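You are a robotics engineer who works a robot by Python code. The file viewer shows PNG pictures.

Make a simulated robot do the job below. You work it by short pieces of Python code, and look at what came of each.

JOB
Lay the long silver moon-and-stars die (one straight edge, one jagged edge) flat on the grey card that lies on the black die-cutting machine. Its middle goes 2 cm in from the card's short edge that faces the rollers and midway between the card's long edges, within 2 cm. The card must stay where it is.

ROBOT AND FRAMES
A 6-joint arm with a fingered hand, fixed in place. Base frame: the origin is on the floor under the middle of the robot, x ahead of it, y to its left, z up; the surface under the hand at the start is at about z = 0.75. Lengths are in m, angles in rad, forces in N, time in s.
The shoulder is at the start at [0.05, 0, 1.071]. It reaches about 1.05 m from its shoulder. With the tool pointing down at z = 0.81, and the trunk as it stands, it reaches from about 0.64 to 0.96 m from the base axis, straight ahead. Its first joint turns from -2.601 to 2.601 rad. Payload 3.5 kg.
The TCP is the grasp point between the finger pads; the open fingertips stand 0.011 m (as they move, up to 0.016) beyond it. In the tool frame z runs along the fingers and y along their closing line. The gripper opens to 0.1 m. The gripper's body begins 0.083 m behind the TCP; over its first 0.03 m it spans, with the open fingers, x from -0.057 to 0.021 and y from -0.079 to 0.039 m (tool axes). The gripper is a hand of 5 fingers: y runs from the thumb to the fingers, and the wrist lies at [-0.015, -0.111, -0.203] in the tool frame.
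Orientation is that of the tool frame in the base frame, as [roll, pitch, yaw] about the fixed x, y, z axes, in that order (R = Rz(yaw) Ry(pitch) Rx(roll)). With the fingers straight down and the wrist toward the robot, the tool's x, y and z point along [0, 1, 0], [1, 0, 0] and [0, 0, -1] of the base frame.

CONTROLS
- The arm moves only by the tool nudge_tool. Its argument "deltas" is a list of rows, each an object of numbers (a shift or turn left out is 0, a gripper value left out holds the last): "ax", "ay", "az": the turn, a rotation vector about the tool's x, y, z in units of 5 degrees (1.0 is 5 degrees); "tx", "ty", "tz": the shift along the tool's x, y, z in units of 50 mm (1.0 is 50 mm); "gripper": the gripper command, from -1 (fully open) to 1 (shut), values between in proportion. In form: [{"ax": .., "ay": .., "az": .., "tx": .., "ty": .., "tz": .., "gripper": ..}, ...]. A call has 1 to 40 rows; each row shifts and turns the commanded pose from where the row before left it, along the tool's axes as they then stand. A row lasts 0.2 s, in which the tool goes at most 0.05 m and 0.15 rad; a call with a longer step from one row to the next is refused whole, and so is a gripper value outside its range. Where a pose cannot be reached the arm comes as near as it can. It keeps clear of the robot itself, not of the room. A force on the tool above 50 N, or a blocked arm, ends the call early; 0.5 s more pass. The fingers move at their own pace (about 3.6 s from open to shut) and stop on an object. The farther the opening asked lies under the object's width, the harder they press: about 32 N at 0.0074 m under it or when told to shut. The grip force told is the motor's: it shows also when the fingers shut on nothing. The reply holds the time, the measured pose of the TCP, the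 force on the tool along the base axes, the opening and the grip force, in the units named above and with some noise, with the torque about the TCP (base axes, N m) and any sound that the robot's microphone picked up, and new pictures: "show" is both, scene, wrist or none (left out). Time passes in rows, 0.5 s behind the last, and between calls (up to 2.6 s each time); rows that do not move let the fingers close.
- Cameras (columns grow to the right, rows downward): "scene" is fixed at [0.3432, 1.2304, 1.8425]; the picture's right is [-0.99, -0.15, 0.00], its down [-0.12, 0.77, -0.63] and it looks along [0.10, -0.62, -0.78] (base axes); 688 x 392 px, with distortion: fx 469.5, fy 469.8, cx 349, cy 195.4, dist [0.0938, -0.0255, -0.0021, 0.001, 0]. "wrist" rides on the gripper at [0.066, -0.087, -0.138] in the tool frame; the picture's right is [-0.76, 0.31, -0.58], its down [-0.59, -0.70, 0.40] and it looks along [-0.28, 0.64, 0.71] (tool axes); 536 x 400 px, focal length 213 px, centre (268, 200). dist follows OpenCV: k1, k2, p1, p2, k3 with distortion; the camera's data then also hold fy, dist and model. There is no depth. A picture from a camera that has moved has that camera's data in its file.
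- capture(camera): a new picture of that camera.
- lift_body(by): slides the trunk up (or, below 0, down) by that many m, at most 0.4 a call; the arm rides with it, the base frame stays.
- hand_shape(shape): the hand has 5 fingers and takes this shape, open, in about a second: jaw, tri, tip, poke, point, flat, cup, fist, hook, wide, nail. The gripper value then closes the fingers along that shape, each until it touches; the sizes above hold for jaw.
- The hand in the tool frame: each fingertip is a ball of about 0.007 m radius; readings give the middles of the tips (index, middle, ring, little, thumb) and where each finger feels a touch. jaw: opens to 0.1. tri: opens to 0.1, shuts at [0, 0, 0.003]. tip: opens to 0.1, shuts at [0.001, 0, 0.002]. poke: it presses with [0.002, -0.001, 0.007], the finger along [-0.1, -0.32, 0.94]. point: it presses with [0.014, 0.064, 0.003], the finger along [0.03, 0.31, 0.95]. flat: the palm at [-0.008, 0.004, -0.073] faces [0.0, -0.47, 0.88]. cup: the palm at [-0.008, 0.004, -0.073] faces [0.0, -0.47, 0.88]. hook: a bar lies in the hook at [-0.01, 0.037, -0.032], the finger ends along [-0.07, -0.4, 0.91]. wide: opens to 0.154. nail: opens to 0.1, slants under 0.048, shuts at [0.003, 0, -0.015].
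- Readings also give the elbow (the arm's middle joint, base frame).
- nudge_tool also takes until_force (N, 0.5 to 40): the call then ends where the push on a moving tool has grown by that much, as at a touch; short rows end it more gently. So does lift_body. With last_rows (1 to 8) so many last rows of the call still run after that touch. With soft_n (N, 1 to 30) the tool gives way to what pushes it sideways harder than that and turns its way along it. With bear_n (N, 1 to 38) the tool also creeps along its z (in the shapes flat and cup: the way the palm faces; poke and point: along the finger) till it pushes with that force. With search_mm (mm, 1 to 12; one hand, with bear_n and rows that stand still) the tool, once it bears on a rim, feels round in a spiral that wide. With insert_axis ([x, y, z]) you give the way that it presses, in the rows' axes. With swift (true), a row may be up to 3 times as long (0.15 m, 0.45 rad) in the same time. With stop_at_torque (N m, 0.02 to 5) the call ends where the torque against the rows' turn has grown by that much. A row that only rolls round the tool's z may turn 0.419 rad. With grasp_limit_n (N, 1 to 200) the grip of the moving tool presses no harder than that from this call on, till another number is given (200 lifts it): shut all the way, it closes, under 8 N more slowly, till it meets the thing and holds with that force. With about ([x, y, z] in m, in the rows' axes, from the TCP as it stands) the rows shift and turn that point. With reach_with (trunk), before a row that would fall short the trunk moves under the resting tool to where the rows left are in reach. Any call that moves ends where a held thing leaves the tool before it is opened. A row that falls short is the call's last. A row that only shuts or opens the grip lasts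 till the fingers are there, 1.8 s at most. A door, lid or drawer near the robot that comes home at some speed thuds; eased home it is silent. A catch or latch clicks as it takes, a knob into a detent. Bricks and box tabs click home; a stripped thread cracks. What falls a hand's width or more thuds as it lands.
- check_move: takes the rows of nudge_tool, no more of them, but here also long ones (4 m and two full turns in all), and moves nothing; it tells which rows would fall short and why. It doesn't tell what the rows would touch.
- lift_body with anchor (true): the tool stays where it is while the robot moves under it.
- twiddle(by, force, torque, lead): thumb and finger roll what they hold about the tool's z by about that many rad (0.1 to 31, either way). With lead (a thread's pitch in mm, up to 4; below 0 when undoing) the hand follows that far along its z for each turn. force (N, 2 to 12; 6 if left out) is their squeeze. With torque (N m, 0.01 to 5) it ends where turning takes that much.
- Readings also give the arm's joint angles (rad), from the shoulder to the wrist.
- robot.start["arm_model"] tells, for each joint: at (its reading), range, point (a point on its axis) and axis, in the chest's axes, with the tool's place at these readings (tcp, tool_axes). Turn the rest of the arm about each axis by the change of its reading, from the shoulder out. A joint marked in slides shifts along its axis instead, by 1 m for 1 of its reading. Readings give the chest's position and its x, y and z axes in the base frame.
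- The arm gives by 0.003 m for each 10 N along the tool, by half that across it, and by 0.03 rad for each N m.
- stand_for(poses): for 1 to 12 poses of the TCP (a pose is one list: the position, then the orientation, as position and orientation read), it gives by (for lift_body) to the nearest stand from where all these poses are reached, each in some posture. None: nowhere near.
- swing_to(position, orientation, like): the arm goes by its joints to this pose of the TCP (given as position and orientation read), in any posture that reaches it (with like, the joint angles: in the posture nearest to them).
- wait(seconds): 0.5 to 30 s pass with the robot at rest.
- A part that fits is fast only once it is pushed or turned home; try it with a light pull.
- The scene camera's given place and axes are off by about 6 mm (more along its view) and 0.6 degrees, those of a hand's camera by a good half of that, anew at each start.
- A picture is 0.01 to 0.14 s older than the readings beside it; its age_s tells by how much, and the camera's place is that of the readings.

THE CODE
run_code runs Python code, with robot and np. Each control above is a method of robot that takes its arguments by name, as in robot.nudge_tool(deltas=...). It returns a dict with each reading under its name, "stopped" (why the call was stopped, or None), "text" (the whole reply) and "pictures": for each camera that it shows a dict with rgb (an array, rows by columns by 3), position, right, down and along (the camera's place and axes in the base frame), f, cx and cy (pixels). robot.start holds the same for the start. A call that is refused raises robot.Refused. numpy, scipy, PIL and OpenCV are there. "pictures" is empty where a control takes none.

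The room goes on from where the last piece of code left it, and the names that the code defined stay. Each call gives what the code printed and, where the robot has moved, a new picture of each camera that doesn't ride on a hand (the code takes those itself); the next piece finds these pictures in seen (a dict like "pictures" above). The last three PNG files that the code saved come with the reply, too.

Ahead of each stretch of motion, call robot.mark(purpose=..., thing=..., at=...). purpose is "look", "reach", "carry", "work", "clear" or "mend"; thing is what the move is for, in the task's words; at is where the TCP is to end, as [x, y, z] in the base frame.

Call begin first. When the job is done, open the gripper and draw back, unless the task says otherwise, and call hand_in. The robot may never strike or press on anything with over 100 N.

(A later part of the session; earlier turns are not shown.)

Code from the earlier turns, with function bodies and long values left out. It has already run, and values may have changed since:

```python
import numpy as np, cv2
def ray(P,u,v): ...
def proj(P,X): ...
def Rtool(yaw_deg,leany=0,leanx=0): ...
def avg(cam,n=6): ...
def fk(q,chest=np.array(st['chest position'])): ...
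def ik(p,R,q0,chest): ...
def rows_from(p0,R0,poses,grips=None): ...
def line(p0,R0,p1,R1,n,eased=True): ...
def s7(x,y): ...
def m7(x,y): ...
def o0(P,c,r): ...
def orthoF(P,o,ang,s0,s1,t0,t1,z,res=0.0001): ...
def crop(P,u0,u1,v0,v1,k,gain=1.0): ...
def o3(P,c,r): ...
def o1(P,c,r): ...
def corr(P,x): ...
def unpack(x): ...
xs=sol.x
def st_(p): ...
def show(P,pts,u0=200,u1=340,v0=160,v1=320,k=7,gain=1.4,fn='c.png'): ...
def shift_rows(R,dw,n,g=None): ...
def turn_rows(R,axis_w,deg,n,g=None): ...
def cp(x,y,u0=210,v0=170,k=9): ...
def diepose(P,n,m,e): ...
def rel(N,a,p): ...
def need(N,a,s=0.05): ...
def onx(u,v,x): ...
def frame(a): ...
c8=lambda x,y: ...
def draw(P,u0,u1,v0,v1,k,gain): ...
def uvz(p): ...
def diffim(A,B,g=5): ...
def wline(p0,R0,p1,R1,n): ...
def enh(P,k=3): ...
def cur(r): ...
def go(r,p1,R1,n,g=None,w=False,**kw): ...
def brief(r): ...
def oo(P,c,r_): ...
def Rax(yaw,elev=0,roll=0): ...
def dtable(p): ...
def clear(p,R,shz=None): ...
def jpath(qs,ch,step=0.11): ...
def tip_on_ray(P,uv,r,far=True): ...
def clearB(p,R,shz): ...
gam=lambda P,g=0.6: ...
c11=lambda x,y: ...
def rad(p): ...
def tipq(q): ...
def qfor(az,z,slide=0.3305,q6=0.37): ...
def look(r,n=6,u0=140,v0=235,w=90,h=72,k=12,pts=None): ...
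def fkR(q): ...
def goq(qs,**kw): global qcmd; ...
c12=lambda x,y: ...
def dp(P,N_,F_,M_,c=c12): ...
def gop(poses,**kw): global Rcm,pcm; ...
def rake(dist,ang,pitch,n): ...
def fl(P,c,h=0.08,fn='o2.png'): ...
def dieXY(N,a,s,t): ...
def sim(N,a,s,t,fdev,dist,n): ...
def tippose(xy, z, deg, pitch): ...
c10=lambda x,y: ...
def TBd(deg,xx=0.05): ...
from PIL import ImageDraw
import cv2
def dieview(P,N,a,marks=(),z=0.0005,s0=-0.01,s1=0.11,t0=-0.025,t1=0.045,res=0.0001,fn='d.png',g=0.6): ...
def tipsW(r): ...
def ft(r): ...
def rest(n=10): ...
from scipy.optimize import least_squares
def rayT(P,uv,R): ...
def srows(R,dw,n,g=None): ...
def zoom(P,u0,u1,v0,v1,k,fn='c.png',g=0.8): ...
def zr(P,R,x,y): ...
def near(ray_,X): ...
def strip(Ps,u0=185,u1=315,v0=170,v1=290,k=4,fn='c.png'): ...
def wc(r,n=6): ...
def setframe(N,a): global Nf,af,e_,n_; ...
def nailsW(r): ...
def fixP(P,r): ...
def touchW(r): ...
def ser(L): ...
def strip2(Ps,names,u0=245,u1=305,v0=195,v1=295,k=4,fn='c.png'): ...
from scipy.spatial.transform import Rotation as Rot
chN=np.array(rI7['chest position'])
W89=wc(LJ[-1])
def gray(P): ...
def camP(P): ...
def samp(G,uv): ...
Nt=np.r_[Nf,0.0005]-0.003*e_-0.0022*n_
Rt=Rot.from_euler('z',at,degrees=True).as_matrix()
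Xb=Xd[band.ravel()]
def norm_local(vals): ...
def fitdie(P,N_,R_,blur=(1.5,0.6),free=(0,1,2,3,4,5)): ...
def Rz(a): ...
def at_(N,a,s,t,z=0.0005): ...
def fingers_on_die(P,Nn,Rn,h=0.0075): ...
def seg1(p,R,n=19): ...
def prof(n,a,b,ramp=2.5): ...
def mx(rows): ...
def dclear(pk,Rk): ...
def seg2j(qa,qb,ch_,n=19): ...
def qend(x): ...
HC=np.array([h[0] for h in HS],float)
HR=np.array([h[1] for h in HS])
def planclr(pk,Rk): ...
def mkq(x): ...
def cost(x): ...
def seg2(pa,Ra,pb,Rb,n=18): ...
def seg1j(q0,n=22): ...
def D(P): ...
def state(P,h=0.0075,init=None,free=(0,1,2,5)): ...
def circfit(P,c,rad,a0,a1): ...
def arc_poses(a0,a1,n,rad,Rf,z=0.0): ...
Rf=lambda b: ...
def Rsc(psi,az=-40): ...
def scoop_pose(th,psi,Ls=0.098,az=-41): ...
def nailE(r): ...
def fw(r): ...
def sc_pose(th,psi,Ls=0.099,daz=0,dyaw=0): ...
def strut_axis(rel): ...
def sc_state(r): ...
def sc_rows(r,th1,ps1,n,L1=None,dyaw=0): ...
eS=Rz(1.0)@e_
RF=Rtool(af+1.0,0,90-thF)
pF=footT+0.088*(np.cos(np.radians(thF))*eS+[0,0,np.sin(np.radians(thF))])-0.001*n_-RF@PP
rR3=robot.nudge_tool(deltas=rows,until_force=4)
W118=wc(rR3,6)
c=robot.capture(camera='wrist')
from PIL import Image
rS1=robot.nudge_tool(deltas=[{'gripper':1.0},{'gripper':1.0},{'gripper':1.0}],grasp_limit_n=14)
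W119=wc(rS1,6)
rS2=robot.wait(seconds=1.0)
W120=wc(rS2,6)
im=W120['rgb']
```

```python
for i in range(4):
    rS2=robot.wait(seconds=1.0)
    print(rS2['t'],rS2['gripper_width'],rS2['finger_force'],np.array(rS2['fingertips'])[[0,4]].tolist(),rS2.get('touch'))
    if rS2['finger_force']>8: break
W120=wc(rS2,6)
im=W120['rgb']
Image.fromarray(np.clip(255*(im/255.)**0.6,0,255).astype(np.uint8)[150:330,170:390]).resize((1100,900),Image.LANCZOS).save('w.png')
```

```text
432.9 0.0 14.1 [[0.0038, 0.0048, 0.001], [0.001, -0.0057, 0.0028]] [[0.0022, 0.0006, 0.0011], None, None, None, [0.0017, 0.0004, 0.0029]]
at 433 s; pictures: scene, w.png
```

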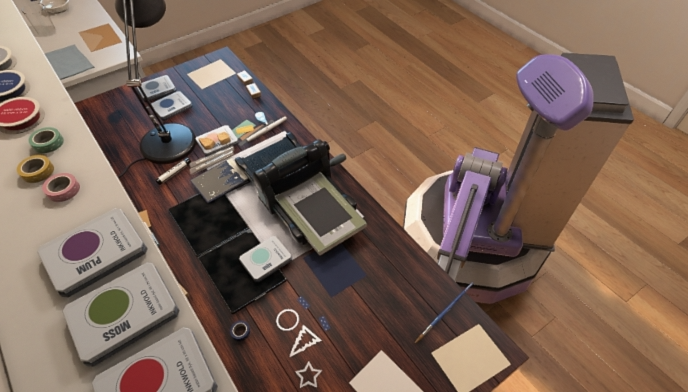

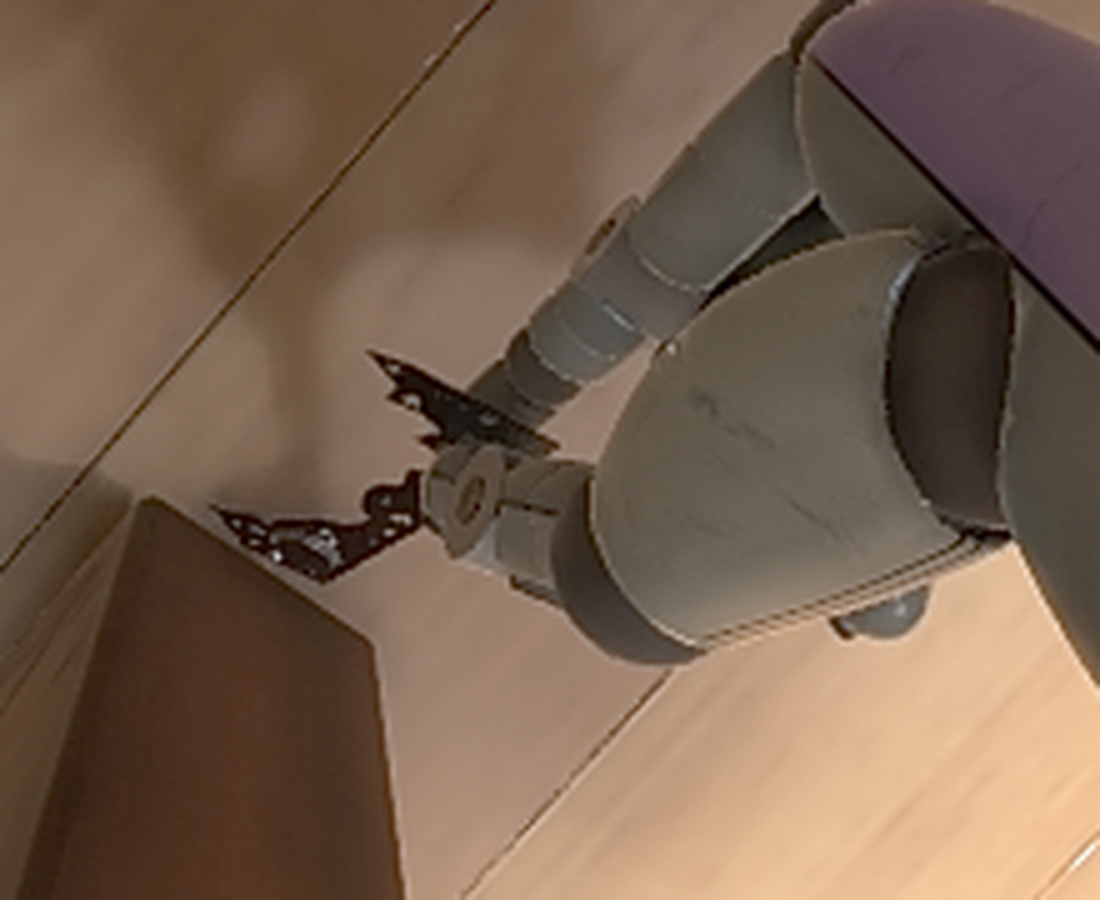

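```python
def fing(r): print(r['t'],r['gripper_width'],r['finger_force'],(np.array(r['fingertips'])[[0,4]]*1000).round(1).tolist(),r.get('touch'),r.get('stopped'),r.get('heard'))
def wcrop(P,name='w.png'):
    im=P['rgb']; Image.fromarray(np.clip(255*(im/255.)**0.6,0,255).astype(np.uint8)[150:330,170:390]).resize((1100,900),Image.LANCZOS).save(name)
r_=robot.wait(seconds=1.5); fing(r_)
print(eS)
dw=np.array([eS[0],eS[1],0])*0.022+np.array([0,0,0.02])
robot.mark(purpose='carry',thing='long silver moon-and-stars die',at=[float(x) for x in pF+dw])
pG=pF+dw
rS3=robot.nudge_tool(deltas=rows_from(pF,RF,line(pF,RF,pG,RF,6)))
fing(rS3)
W121=wc(rS3,6); wcrop(W121,'w1.png')
rS4=robot.wait(seconds=3); fing(rS4)
W122=wc(rS4,6); wcrop(W122,'w2.png')
```

```text
434.4 0.0 14.3 [[1.3, 4.1, 0.9], [-0.3, -5.4, 3.4]] [[0.0017, -0.0008, 0.0006], None, None, None, [0.0012, -0.0004, 0.0034]] None None
[ 0.7373 -0.6756  0.    ]
436.0 0.0 14.4 [[1.3, 4.1, 0.9], [-0.3, -5.4, 3.4]] [[0.0007, -0.0002, 0.0025], None, None, None, [0.0007, 0.0001, 0.0016]] None None
439.0 0.0 14.2 [[1.3, 4.1, 0.9], [-0.3, -5.4, 3.4]] [[0.0009, 0.0002, 0.002], None, None, None, [0.0011, 0.0001, 0.0027]] None None
at 439 s; pictures: scene, w1.png, w2.png
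```

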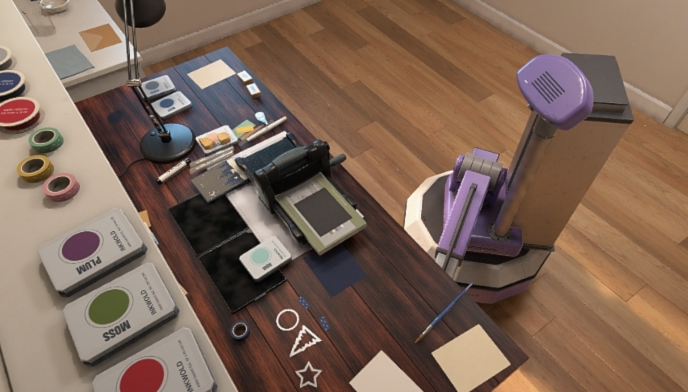

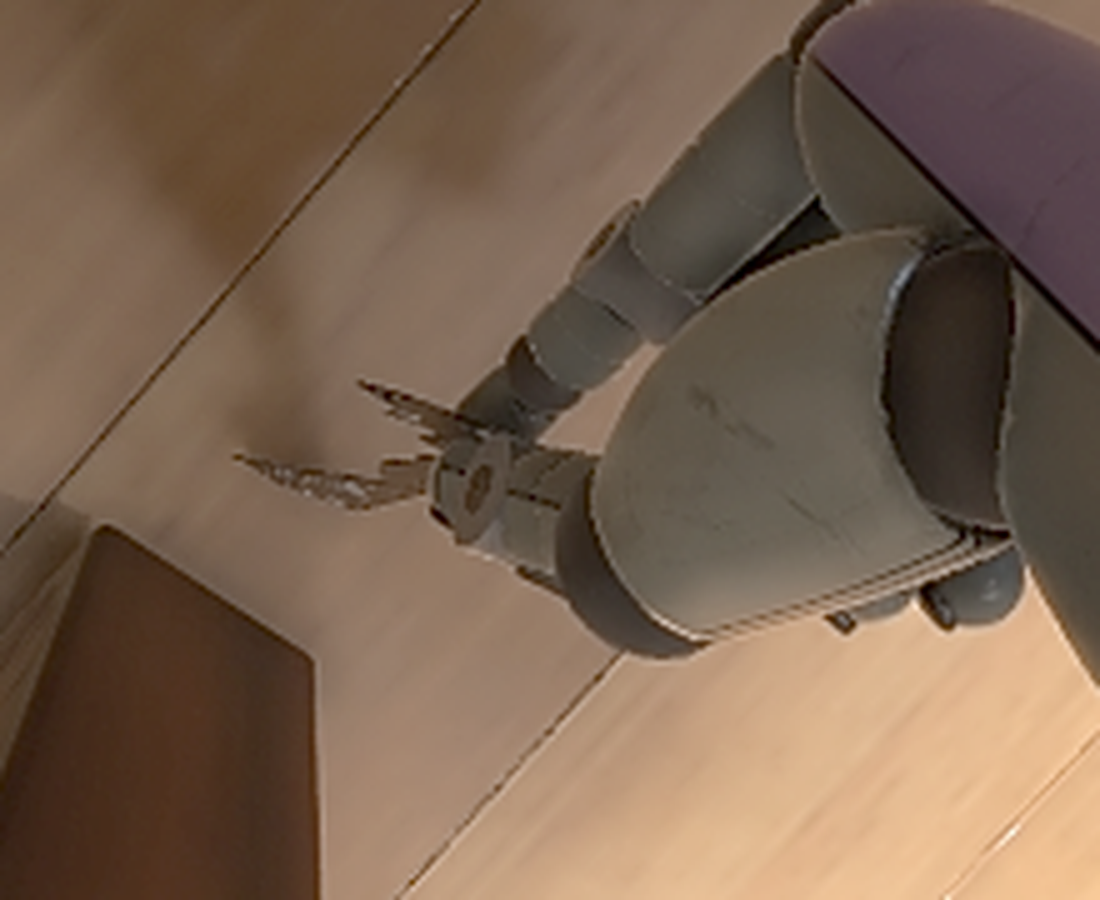

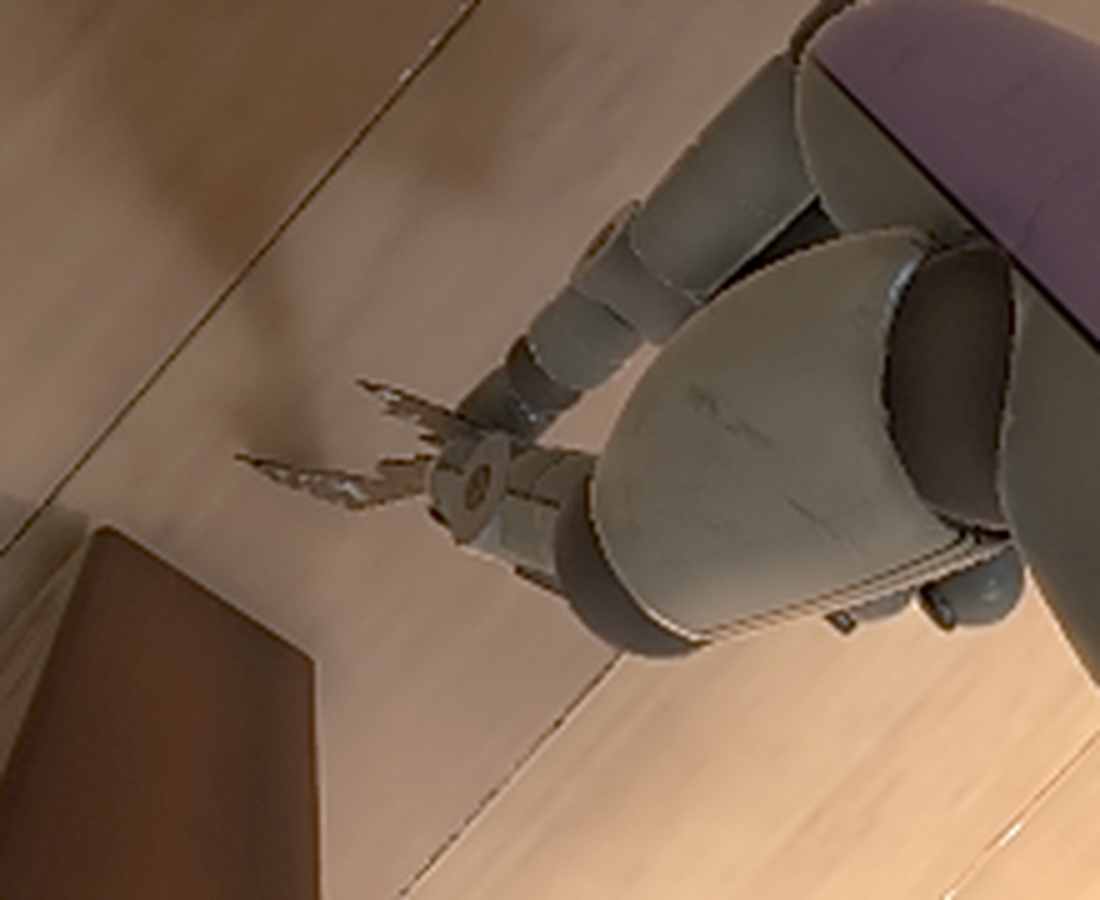

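```python
print(Nt,Rt,np.linalg.det(Rt),Xb.min(0),Xb.max(0))
ss,tt=np.meshgrid(np.arange(-0.01,0.11,0.0001),np.arange(0.045,-0.01,-0.0001))
X=np.stack([ss.ravel(),tt.ravel(),0*ss.ravel()],1)
uv=proj(W89,Nt+X@Rt.T).astype(np.float32)
im=cv2.remap(np.array(W89['rgb']),uv[:,0].reshape(ss.shape),uv[:,1].reshape(ss.shape),cv2.INTER_CUBIC)
I=Image.fromarray(np.clip(255*(im/255.)**0.6,0,255).astype(np.uint8)); d=ImageDraw.Draw(I,'RGBA')
for s in range(-10,110,10): d.line([((s+10)*10,0),((s+10)*10,550)],fill=(0,255,255,70)); d.text(((s+10)*10,2),str(s))
for t in range(-10,45,10): d.line([(0,(45-t)*10),(1200,(45-t)*10)],fill=(0,255,255,70)); d.text((2,(45-t)*10),str(t))
I.save('t.png')
im=W122['rgb']; Image.fromarray(np.clip(255*(im/255.)**0.6,0,255).astype(np.uint8)[210:270,205:295]).resize((1080,720),Image.BICUBIC).save('w.png')
```

```text
[0.2878 0.5702 0.0005] [[ 0.5314 -0.8471  0.    ]
 [ 0.8471  0.5314  0.    ]
 [ 0.      0.      1.    ]] 0.9999999999999999 [-0.0015 -0.0015  0.    ] [0.0488 0.035  0.    ]
at 439 s; pictures: t.png, w.png
```

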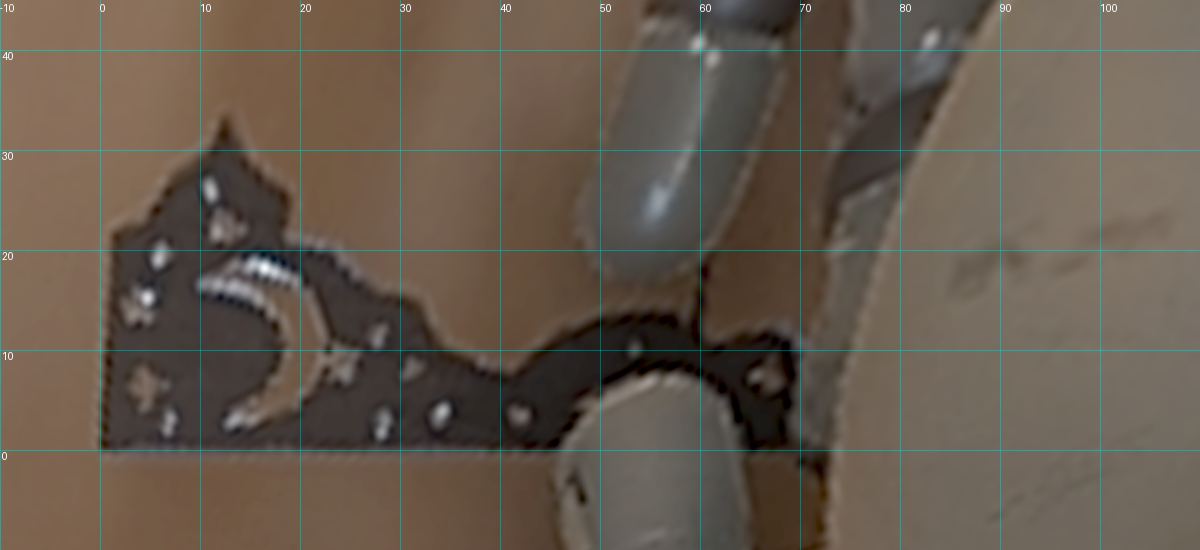

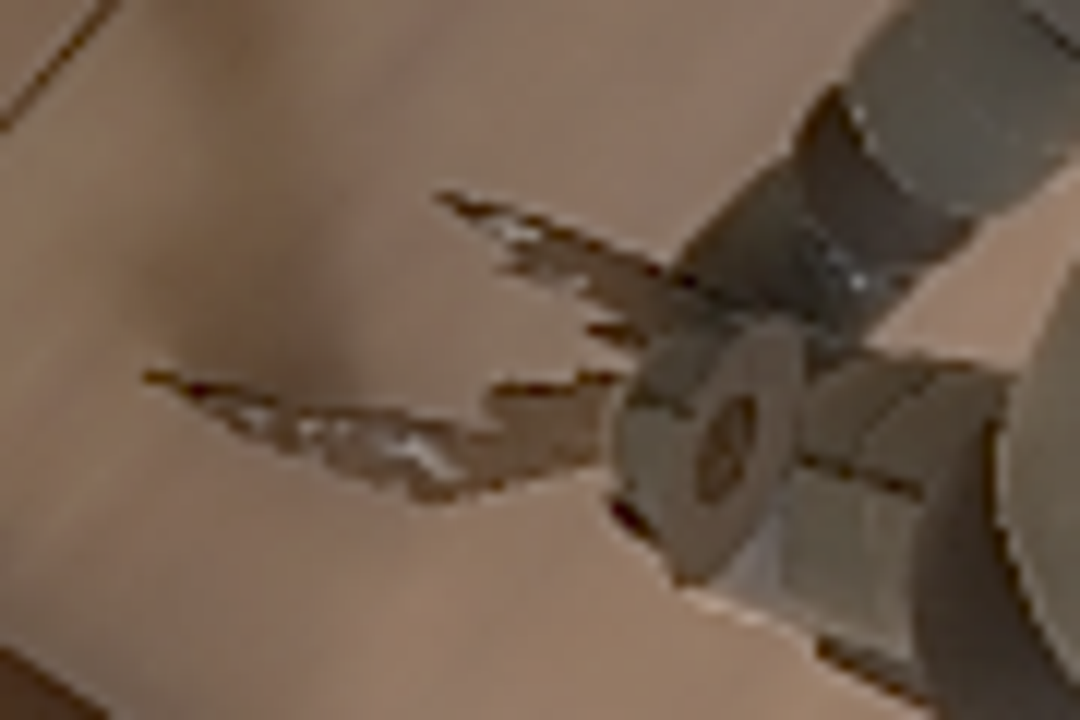

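```python
pc,Rc=cur(rS4)
def zp(a,b): return np.array([205+a/12-.5,210+b/12-.5])
R0d=np.array([[0,1,0],[0,0,-1.],[-1,0,0]])  # columns: s->-z, t->+x, n->-y
print(np.linalg.det(R0d))
pin=np.array([0.0006,-0.0004,0.002])
def dpose(x):
    Rd=Rot.from_rotvec(x[:3]).as_matrix()@R0d
    return pin-Rd@np.array([x[3],x[4],x[5]]),Rd
def pl(q,a,b):
    d=(b-a)/np.linalg.norm(b-a); return d[0]*(q-a)[1]-d[1]*(q-a)[0]
def f(x):
    Nd,Rd=dpose(x)
    pr=lambda s,t: proj(W122,pc+Rc@(Nd+Rd@np.array([s,t,0])/1000))[0]
    return np.r_[pr(12.5,33.3)-zp(143,375),pr(0,0)-zp(428,503),0.5*(pr(1.2,21.5)-zp(232,432)),pl(zp(600,461),pr(0,0),pr(98,0)),pl(zp(680,283),pr(98,0),pr(98,28)),0.4*(pr(95,33)-zp(433,194)),(x[3]-.088)/.004,(x[4]-.012)/.004,x[5]/0.001]
o=least_squares(f,[-.25,0,-.16,.088,.012,0]); print(o.x,np.degrees(o.x[:3]),o.fun)
NdT,RdT=dpose(o.x); print(NdT,RdT)
DIEP=np.array([[0,0,0],[1.2,21.5,0],[12.5,33.3,0],[98,0,0],[98,28,0],[95,33,0],[49,0,0],[50,13,0]])/1000
dieT=NdT+DIEP@RdT.T; print(dieT)
print(rS4['joint angles'])
```

```text
1.0
[-0.1913 -0.0973 -0.2003  0.0907  0.005  -0.0002] [-10.9629  -5.5728 -11.4754] [ 0.0196 -0.0141  0.0992  0.1174 -0.0481 -0.0191  0.1473 -0.1504  0.7194  0.4248  0.6642 -1.7554 -0.1675]
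[-0.0113  0.0184  0.09  ] [[ 0.0768  0.9754 -0.2067]
 [-0.1983 -0.1882 -0.9619]
 [-0.9771  0.1149  0.1789]]
[[-0.0113  0.0184  0.09  ]
 [ 0.0098  0.0141  0.0913]
 [ 0.0222  0.0096  0.0817]
 [-0.0037 -0.0011 -0.0057]
 [ 0.0236 -0.0063 -0.0025]
 [ 0.0282 -0.0067  0.001 ]
 [-0.0075  0.0086  0.0422]
 [ 0.0053  0.006   0.0427]]
[-1.302, 1.278, 0.0, 0.213, 0.148, -1.208, 1.995]
at 439 s; pictures: none, as the robot has not moved
```

```python
qG=ik(pG,RF,np.array(rS4['joint angles']),chN); print(qG)
# hand-down pose in front of the table's corner
def qdown(q1,q2,ext,yaw):
    def f(z):
        p,R,_=fk([q1,q2,0,ext,*z],chN); return Rot.from_matrix(R@Rtool(yaw,0,0).T).as_rotvec()
    return np.r_[q1,q2,0,ext,least_squares(f,[0,-.9,0.1]).x]
qA=qdown(-1.60,1.55,0.015,85); print(qA,fk(qA,chN)[0])
n=30
S=np.stack([prof(n,7,n,5),prof(n,0,n,5),np.zeros(n),prof(n,0,18,4),prof(n,2,n,5),prof(n,2,n,5),prof(n,2,n,5)],1)
Q1=qG+(qA-qG)*S
path1=[]
bend=np.array([0.128,0.614,0.757])
for q in Q1:
    p,R,_=fk(q,chN); R=Rot.from_matrix(R).as_matrix(); path1.append((p,R))
    dW=p+dieT@R.T
    print(p.round(3),'hand %.3f die %.3f floor %.3f'%(clear(p,R,chN[2]),min(dtable(x) for x in dW),dW[:,2].min()),'g_t %.2f'%((R@RdT[:,1])[2]))
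rows1=rows_from(pG,RF,path1); print(mx(rows1)); print(robot.check_move(deltas=rows1)['text'])
p,R=path1[-1]
for dz in np.arange(0,0.7,0.05):
    pp=p+[0,0,dz]; dW=pp+dieT@R.T
    print('%.2f'%dz,'%.3f %.3f'%(clear(pp,R,chN[2]+dz),min(dtable(x) for x in dW)),'brush %.3f'%(np.min(np.linalg.norm(pp+HC@R.T-bend,axis=1)-HR)))
```

```text
[-1.2994  1.2773 -0.      0.2129  0.1503 -1.2103  1.9931]
[-1.6     1.55    0.      0.015  -0.0879 -0.9102  0.1479] [0.0284 0.6068 0.2907]
[0.185 0.696 0.084] hand 0.062 die 0.033 floor 0.008 g_t 0.06
[0.184 0.692 0.088] hand 0.064 die 0.035 floor 0.012 g_t 0.06
[0.182 0.686 0.094] hand 0.067 die 0.037 floor 0.019 g_t 0.07
[0.18  0.678 0.103] hand 0.071 die 0.041 floor 0.027 g_t 0.08
[0.178 0.669 0.114] hand 0.076 die 0.045 floor 0.038 g_t 0.11
[0.175 0.66  0.125] hand 0.081 die 0.049 floor 0.048 g_t 0.13
[0.173 0.651 0.135] hand 0.087 die 0.054 floor 0.059 g_t 0.17
[0.17  0.642 0.146] hand 0.093 die 0.058 floor 0.068 g_t 0.20
[0.165 0.634 0.156] hand 0.100 die 0.062 floor 0.077 g_t 0.23
[0.158 0.625 0.166] hand 0.106 die 0.068 floor 0.086 g_t 0.25
[0.149 0.616 0.175] hand 0.106 die 0.076 floor 0.095 g_t 0.28
[0.139 0.607 0.185] hand 0.104 die 0.086 floor 0.103 g_t 0.29
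[0.128 0.598 0.193] hand 0.107 die 0.099 floor 0.110 g_t 0.30
[0.117 0.588 0.202] hand 0.114 die 0.113 floor 0.118 g_t 0.31
[0.108 0.58  0.21 ] hand 0.124 die 0.126 floor 0.124 g_t 0.31
[0.1   0.575 0.217] hand 0.133 die 0.137 floor 0.130 g_t 0.31
[0.092 0.574 0.224] hand 0.132 die 0.143 floor 0.136 g_t 0.30
[0.085 0.575 0.23 ] hand 0.126 die 0.147 floor 0.141 g_t 0.28
[0.079 0.579 0.236] hand 0.118 die 0.148 floor 0.146 g_t 0.26
[0.073 0.582 0.242] hand 0.112 die 0.150 floor 0.151 g_t 0.23
[0.066 0.585 0.248] hand 0.107 die 0.152 floor 0.156 g_t 0.20
[0.06  0.588 0.254] hand 0.103 die 0.150 floor 0.162 g_t 0.16
[0.054 0.592 0.26 ] hand 0.101 die 0.147 floor 0.168 g_t 0.12
[0.049 0.595 0.266] hand 0.101 die 0.143 floor 0.174 g_t 0.08
[0.043 0.598 0.273] hand 0.100 die 0.139 floor 0.181 g_t 0.03
[0.038 0.601 0.279] hand 0.099 die 0.135 floor 0.188 g_t -0.02
[0.034 0.604 0.284] hand 0.098 die 0.132 floor 0.193 g_t -0.06
[0.031 0.605 0.288] hand 0.098 die 0.129 floor 0.197 g_t -0.09
[0.029 0.606 0.29 ] hand 0.098 die 0.128 floor 0.199 g_t -0.11
[0.028 0.607 0.291] hand 0.098 die 0.128 floor 0.199 g_t -0.11
(np.float64(0.33493208047909345), np.float64(0.10416123217603555))
every row is in reach
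fingertips at the last pose, as now bent (base frame): [[0.027, 0.61, 0.288], [0.036, 0.59, 0.337], [0.05, 0.584, 0.344], [0.06, 0.586, 0.352], [0.029, 0.601, 0.286]]
0.00 0.098 0.128 brush 0.244
0.05 0.098 0.128 brush 0.202
0.10 0.098 0.128 brush 0.163
0.15 0.098 0.128 brush 0.129
0.20 0.097 0.128 brush 0.105
0.25 0.088 0.128 brush 0.092
0.30 0.066 0.128 brush 0.066
0.35 0.049 0.125 brush 0.049
0.40 0.049 0.104 brush 0.040
0.45 0.055 0.094 brush 0.045
0.50 0.085 0.084 brush 0.077
0.55 0.113 0.082 brush 0.117
0.60 0.152 0.096 brush 0.154
0.65 0.196 0.129 brush 0.196
at 439 s; pictures: scene
```

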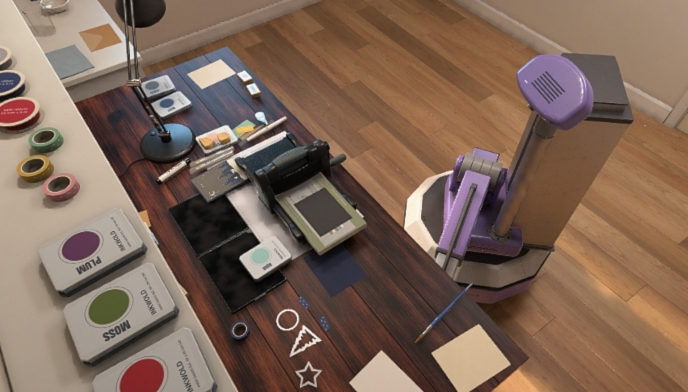

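```python
qA=qdown(-1.62,1.55,0.015,87)
Q1=qG+(qA-qG)*S
path1=[(fk(q,chN)[0],Rot.from_matrix(fk(q,chN)[1]).as_matrix()) for q in Q1]
print(min(clear(p,R,chN[2]) for p,R in path1),min(dtable(x) for p,R in path1 for x in p+dieT@R.T))
rows1=rows_from(pG,RF,path1); c=robot.check_move(deltas=rows1); assert 'every row' in c['text'],c['text']
robot.mark(purpose='carry',thing='long silver moon-and-stars die',at=[float(x) for x in path1[-1][0]])
rT1=robot.nudge_tool(deltas=rows1)
print(rT1['text'])
W123=wc(rT1,6); wcrop(W123,'w1.png'); Image.fromarray(np.array(W123['rgb']).astype(np.uint8)).resize((1072,800)).save('w2.png')
```

```text
0.06215396039811659 0.03283698950858446
t: 445.5
position: [0.0151, 0.6052, 0.2893]
orientation: [-3.141, -0.004, 3.095]
ft_force: [0.3, 0.2, 0.2]
wrist_torque: [0.01, 0.0, -0.01]
gripper_width: 0.0
finger_force: 13.9
shape: tip
fingertips: [[0.0013, 0.0041, 0.0009], [-0.0073, -0.0156, -0.048], [-0.0231, -0.0204, -0.0553], [-0.0323, -0.0162, -0.063], [0.0014, -0.0051, 0.0022]]
touch: [[0.0024, -0.0007, 0.0017], -, -, -, [0.0019, 0.0003, 0.0025]]
joint angles: [-1.621, 1.548, 0.0, 0.014, -0.072, -0.904, 0.126]
elbow: [0.0327, 0.3923, 0.4942]
joints allow a turn about the tool's z of: [0.524, -2.269]
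trunk travel left (down, up): [0.0, 0.71]
chest position: [-0.0014, 0.001, 0.5032]
chest axes: [[1.0, 0.0, 0.0006], [0.0, 1.0, -0.0019], [-0.0006, 0.0019, 1.0]]
at 446 s; pictures: scene, w1.png, w2.png
```

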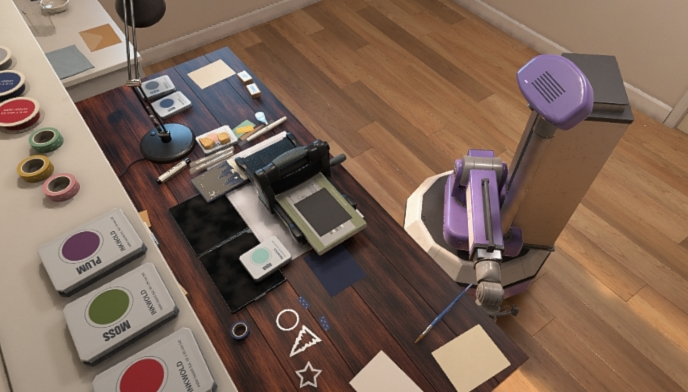

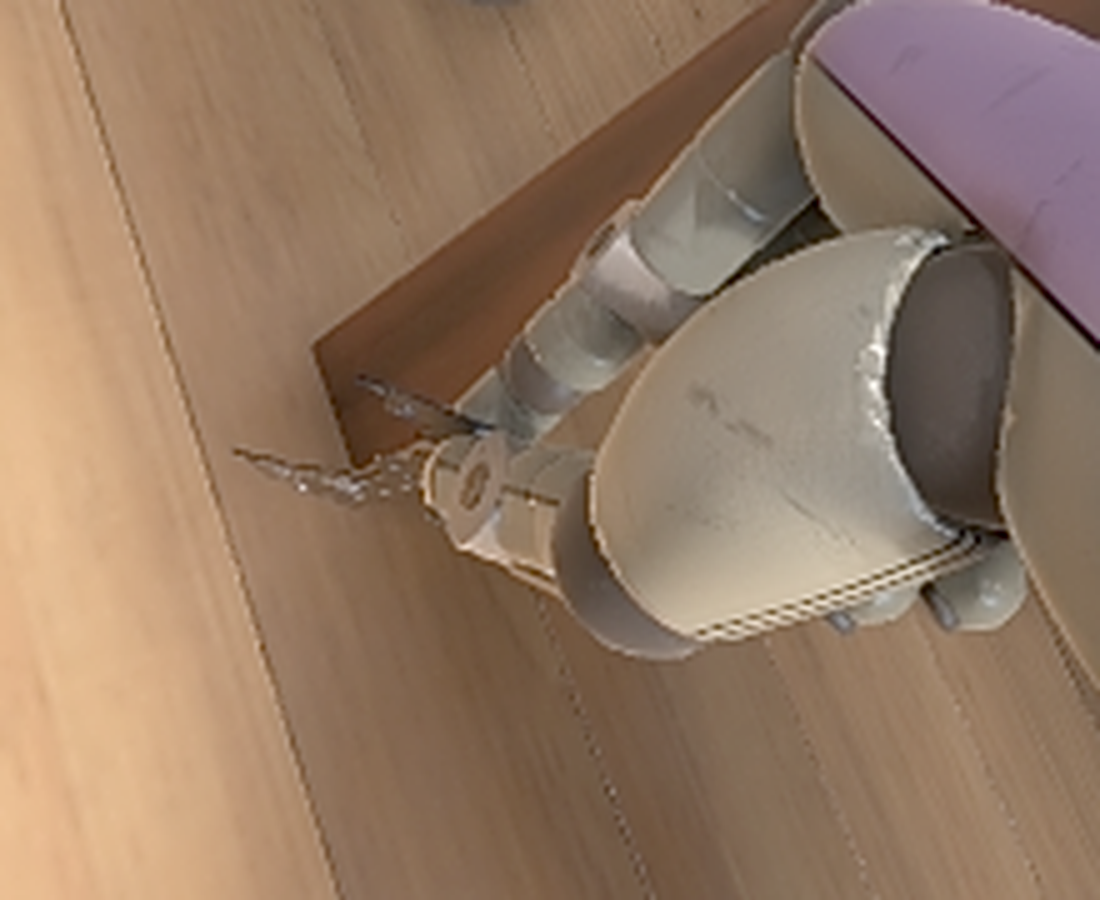

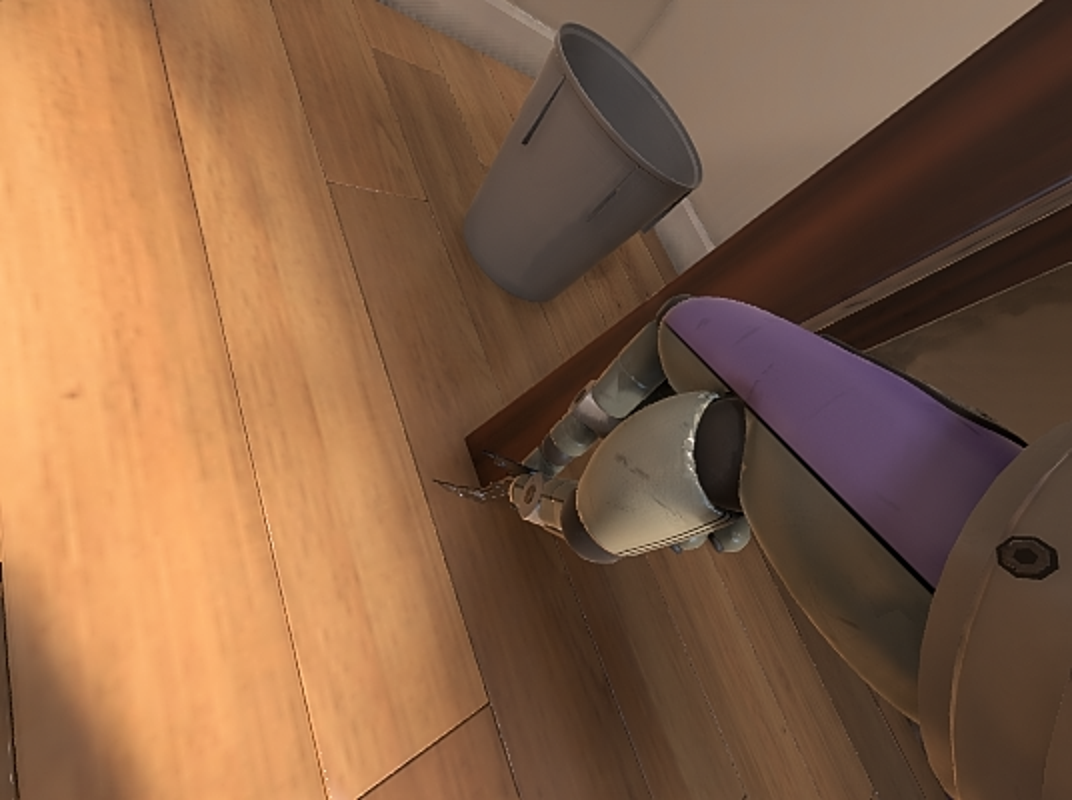

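```python
pA_,RA_=path1[-1]
robot.mark(purpose='carry',thing='long silver moon-and-stars die',at=[float(x) for x in pA_+[0,0,0.66]])
rT2=robot.lift_body(by=0.4); fing(rT2); brief(rT2)
assert not rT2['stopped']
W124=wc(rT2,2); wcrop(W124,'w1.png')
rT3=robot.lift_body(by=0.26); print(rT3['text'])
W125=wc(rT3,6); wcrop(W125,'w2.png')
S125=corr(avg('scene',6),xs[:6])
c0=proj(S125,cur(rT3)[0])[0].astype(int); print(c0)
im=np.array(S125['rgb']).astype(np.uint8)
Image.fromarray(im).crop((c0[0]-50,c0[1]-40,c0[0]+50,c0[1]+50)).resize((1000,900),Image.BICUBIC).save('s.png')
```

```text
450.8 0.0 14.0 [[1.3, 4.1, 0.9], [1.4, -5.1, 2.2]] [[0.0024, 0.0007, 0.0023], None, None, None, [0.002, -0.0001, 0.0015]] None None
{'t': 450.8, 'position': [0.0151, 0.6061, 0.6889], 'ft_force': [-1.2, -0.6, 0.4], 'gripper_width': 0.0, 'finger_force': 14.0, 'touch': [[0.0024, 0.0007, 0.0023], None, None, None, [0.002, -0.0001, 0.0015]], 'joint angles': [-1.621, 1.55, 0.0, 0.014, -0.072, -0.906, 0.124]}
t: 454.7
position: [0.0138, 0.6064, 0.9484]
orientation: [-3.141, -0.004, 3.095]
ft_force: [0.2, 0.2, 0.5]
wrist_torque: [0.01, 0.03, -0.01]
gripper_width: 0.0
finger_force: 14.3
shape: tip
fingertips: [[0.0013, 0.0041, 0.0009], [-0.0073, -0.0156, -0.048], [-0.0231, -0.0204, -0.0553], [-0.0323, -0.0162, -0.063], [0.0014, -0.0051, 0.0022]]
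touch: [[0.0019, -0.0003, 0.0026], -, -, -, [0.0023, -0.0002, 0.0022]]
joint angles: [-1.621, 1.55, 0.0, 0.014, -0.07, -0.906, 0.124]
elbow: [0.0314, 0.392, 1.1551]
trunk travel left (down, up): [-0.66, 0.05]
chest position: [-0.0003, 0.0026, 1.162]
chest axes: [[1.0, 0.0, 0.0007], [0.0, 1.0, -0.002], [-0.0007, 0.002, 1.0]]
[543 245]
at 455 s; pictures: scene, w1.png, w2.png, s.png
```

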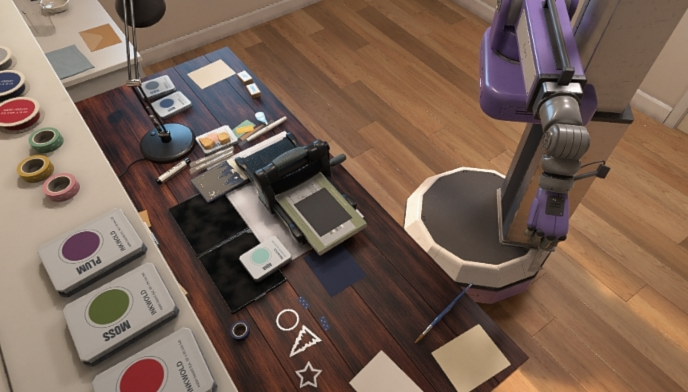

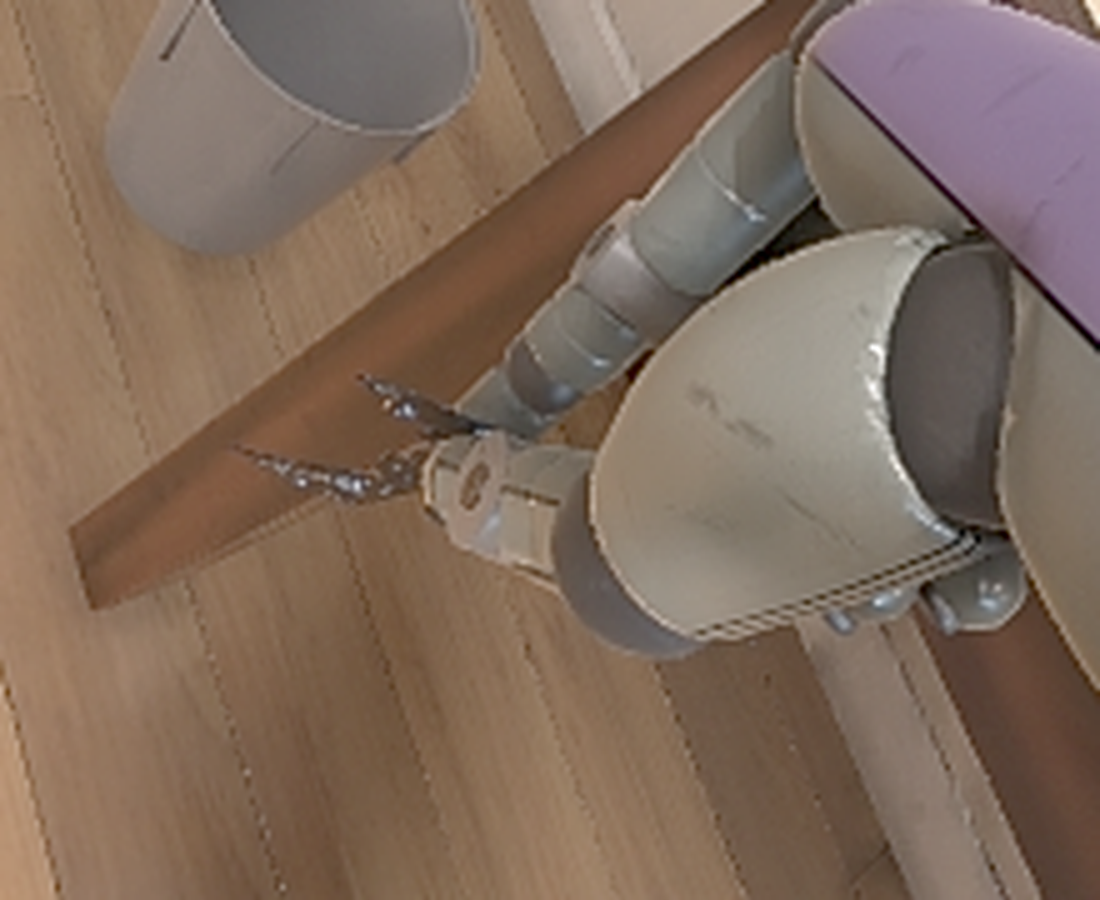

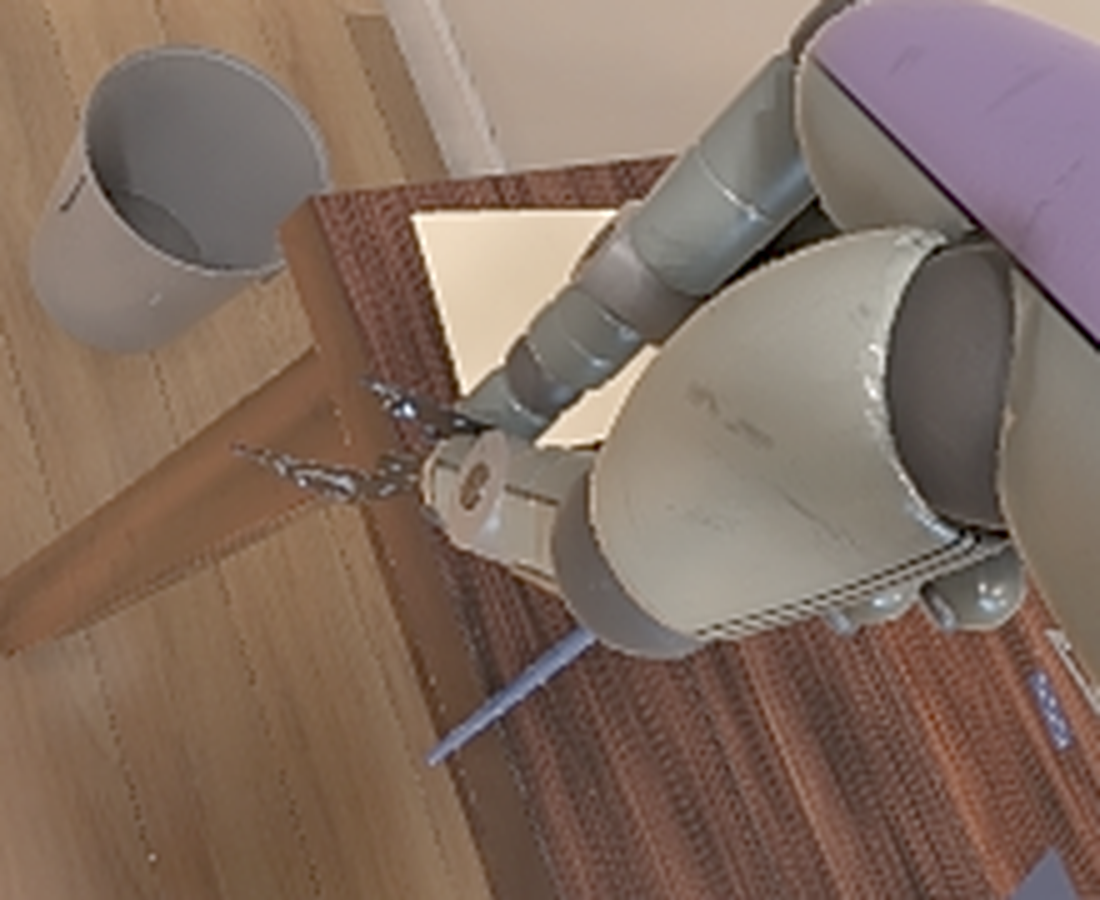

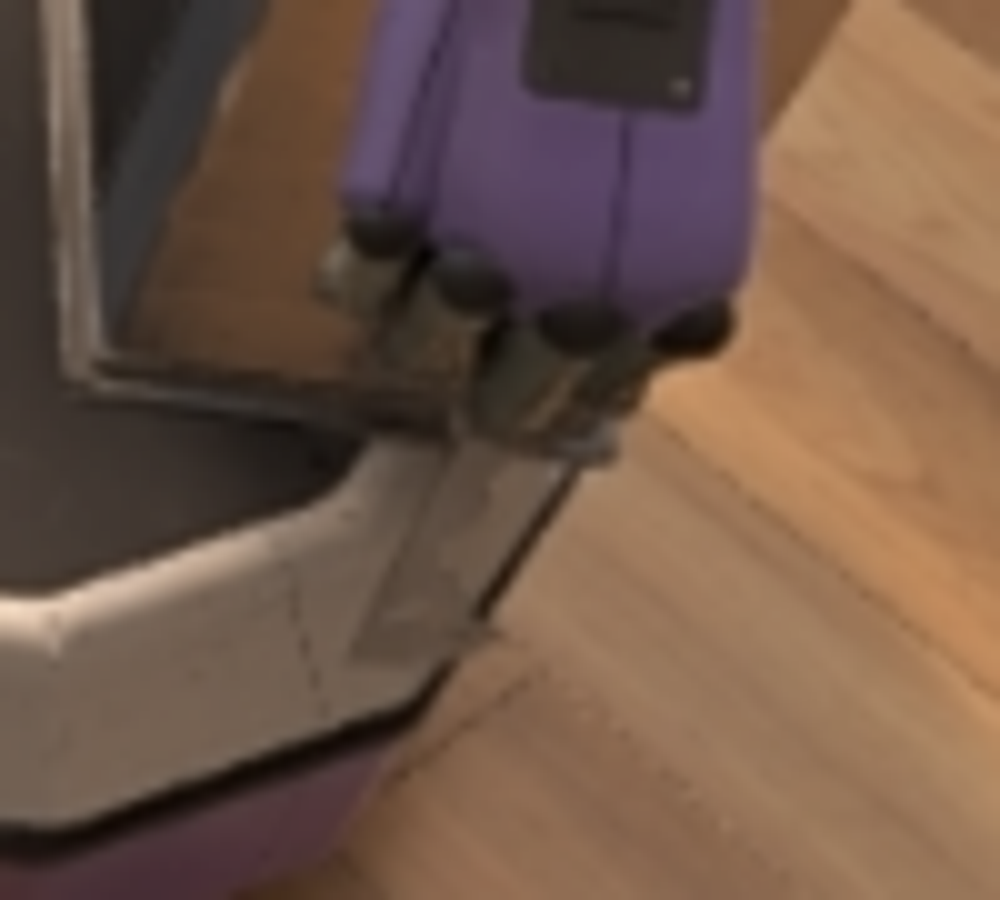

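```python
im=np.array(W124['rgb']); Image.fromarray(np.clip(255*(im/255.)**0.7,0,255).astype(np.uint8)[210:270,205:295]).resize((1080,720),Image.BICUBIC).save('w.png')
pc,Rc=cur(rT3)
I=Image.fromarray(np.array(S125['rgb']).astype(np.uint8)).crop((c0[0]-25,c0[1]-10,c0[0]+25,c0[1]+35)).resize((1000,900),Image.BICUBIC); d=ImageDraw.Draw(I)
for q in proj(S125,pc+np.vstack([dieT,pin])@Rc.T):
    a=(q[0]-c0[0]+25+.5)*20;b=(q[1]-c0[1]+10+.5)*20; d.ellipse([a-4,b-4,a+4,b+4],outline='red')
I.save('s.png')
# thumb joint hub in tool frame
def tray(P,r,uu,vv,x):
    p,R=cur(r); o_=R.T@(np.array(P['position'])-p); d_=R.T@ray(P,uu,vv); return o_+d_*(x-o_[0])/d_[0]
for x in (0.006,0.009,0.012,0.015):
    print(x,tray(W125,rT3,170+475/5-.5,150+485/5-.5,x),tray(W119,rS1,170+468/5-.5,150+503/5-.5,x),tray(W118,rR3,516/2-.5,546/2-.5,x))
im=np.array(W118['rgb']); Image.fromarray(np.clip(255*(im/255.)**0.55,0,255).astype(np.uint8)[195:315,205:345]).resize((1120,960),Image.BICUBIC).save('w3.png')
```

```text
0.006 [ 0.006  -0.014  -0.0077] [ 0.006  -0.0146 -0.0034] [ 0.006  -0.0337 -0.0077]
0.009 [ 0.009  -0.0176 -0.0138] [ 0.009  -0.018  -0.0096] [ 0.009  -0.0363 -0.0136]
0.012 [ 0.012  -0.0213 -0.0199] [ 0.012  -0.0215 -0.0157] [ 0.012  -0.0389 -0.0196]
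0.015 [ 0.015  -0.0249 -0.026 ] [ 0.015  -0.025  -0.0219] [ 0.015  -0.0415 -0.0255]
at 455 s; pictures: w.png, s.png, w3.png
```

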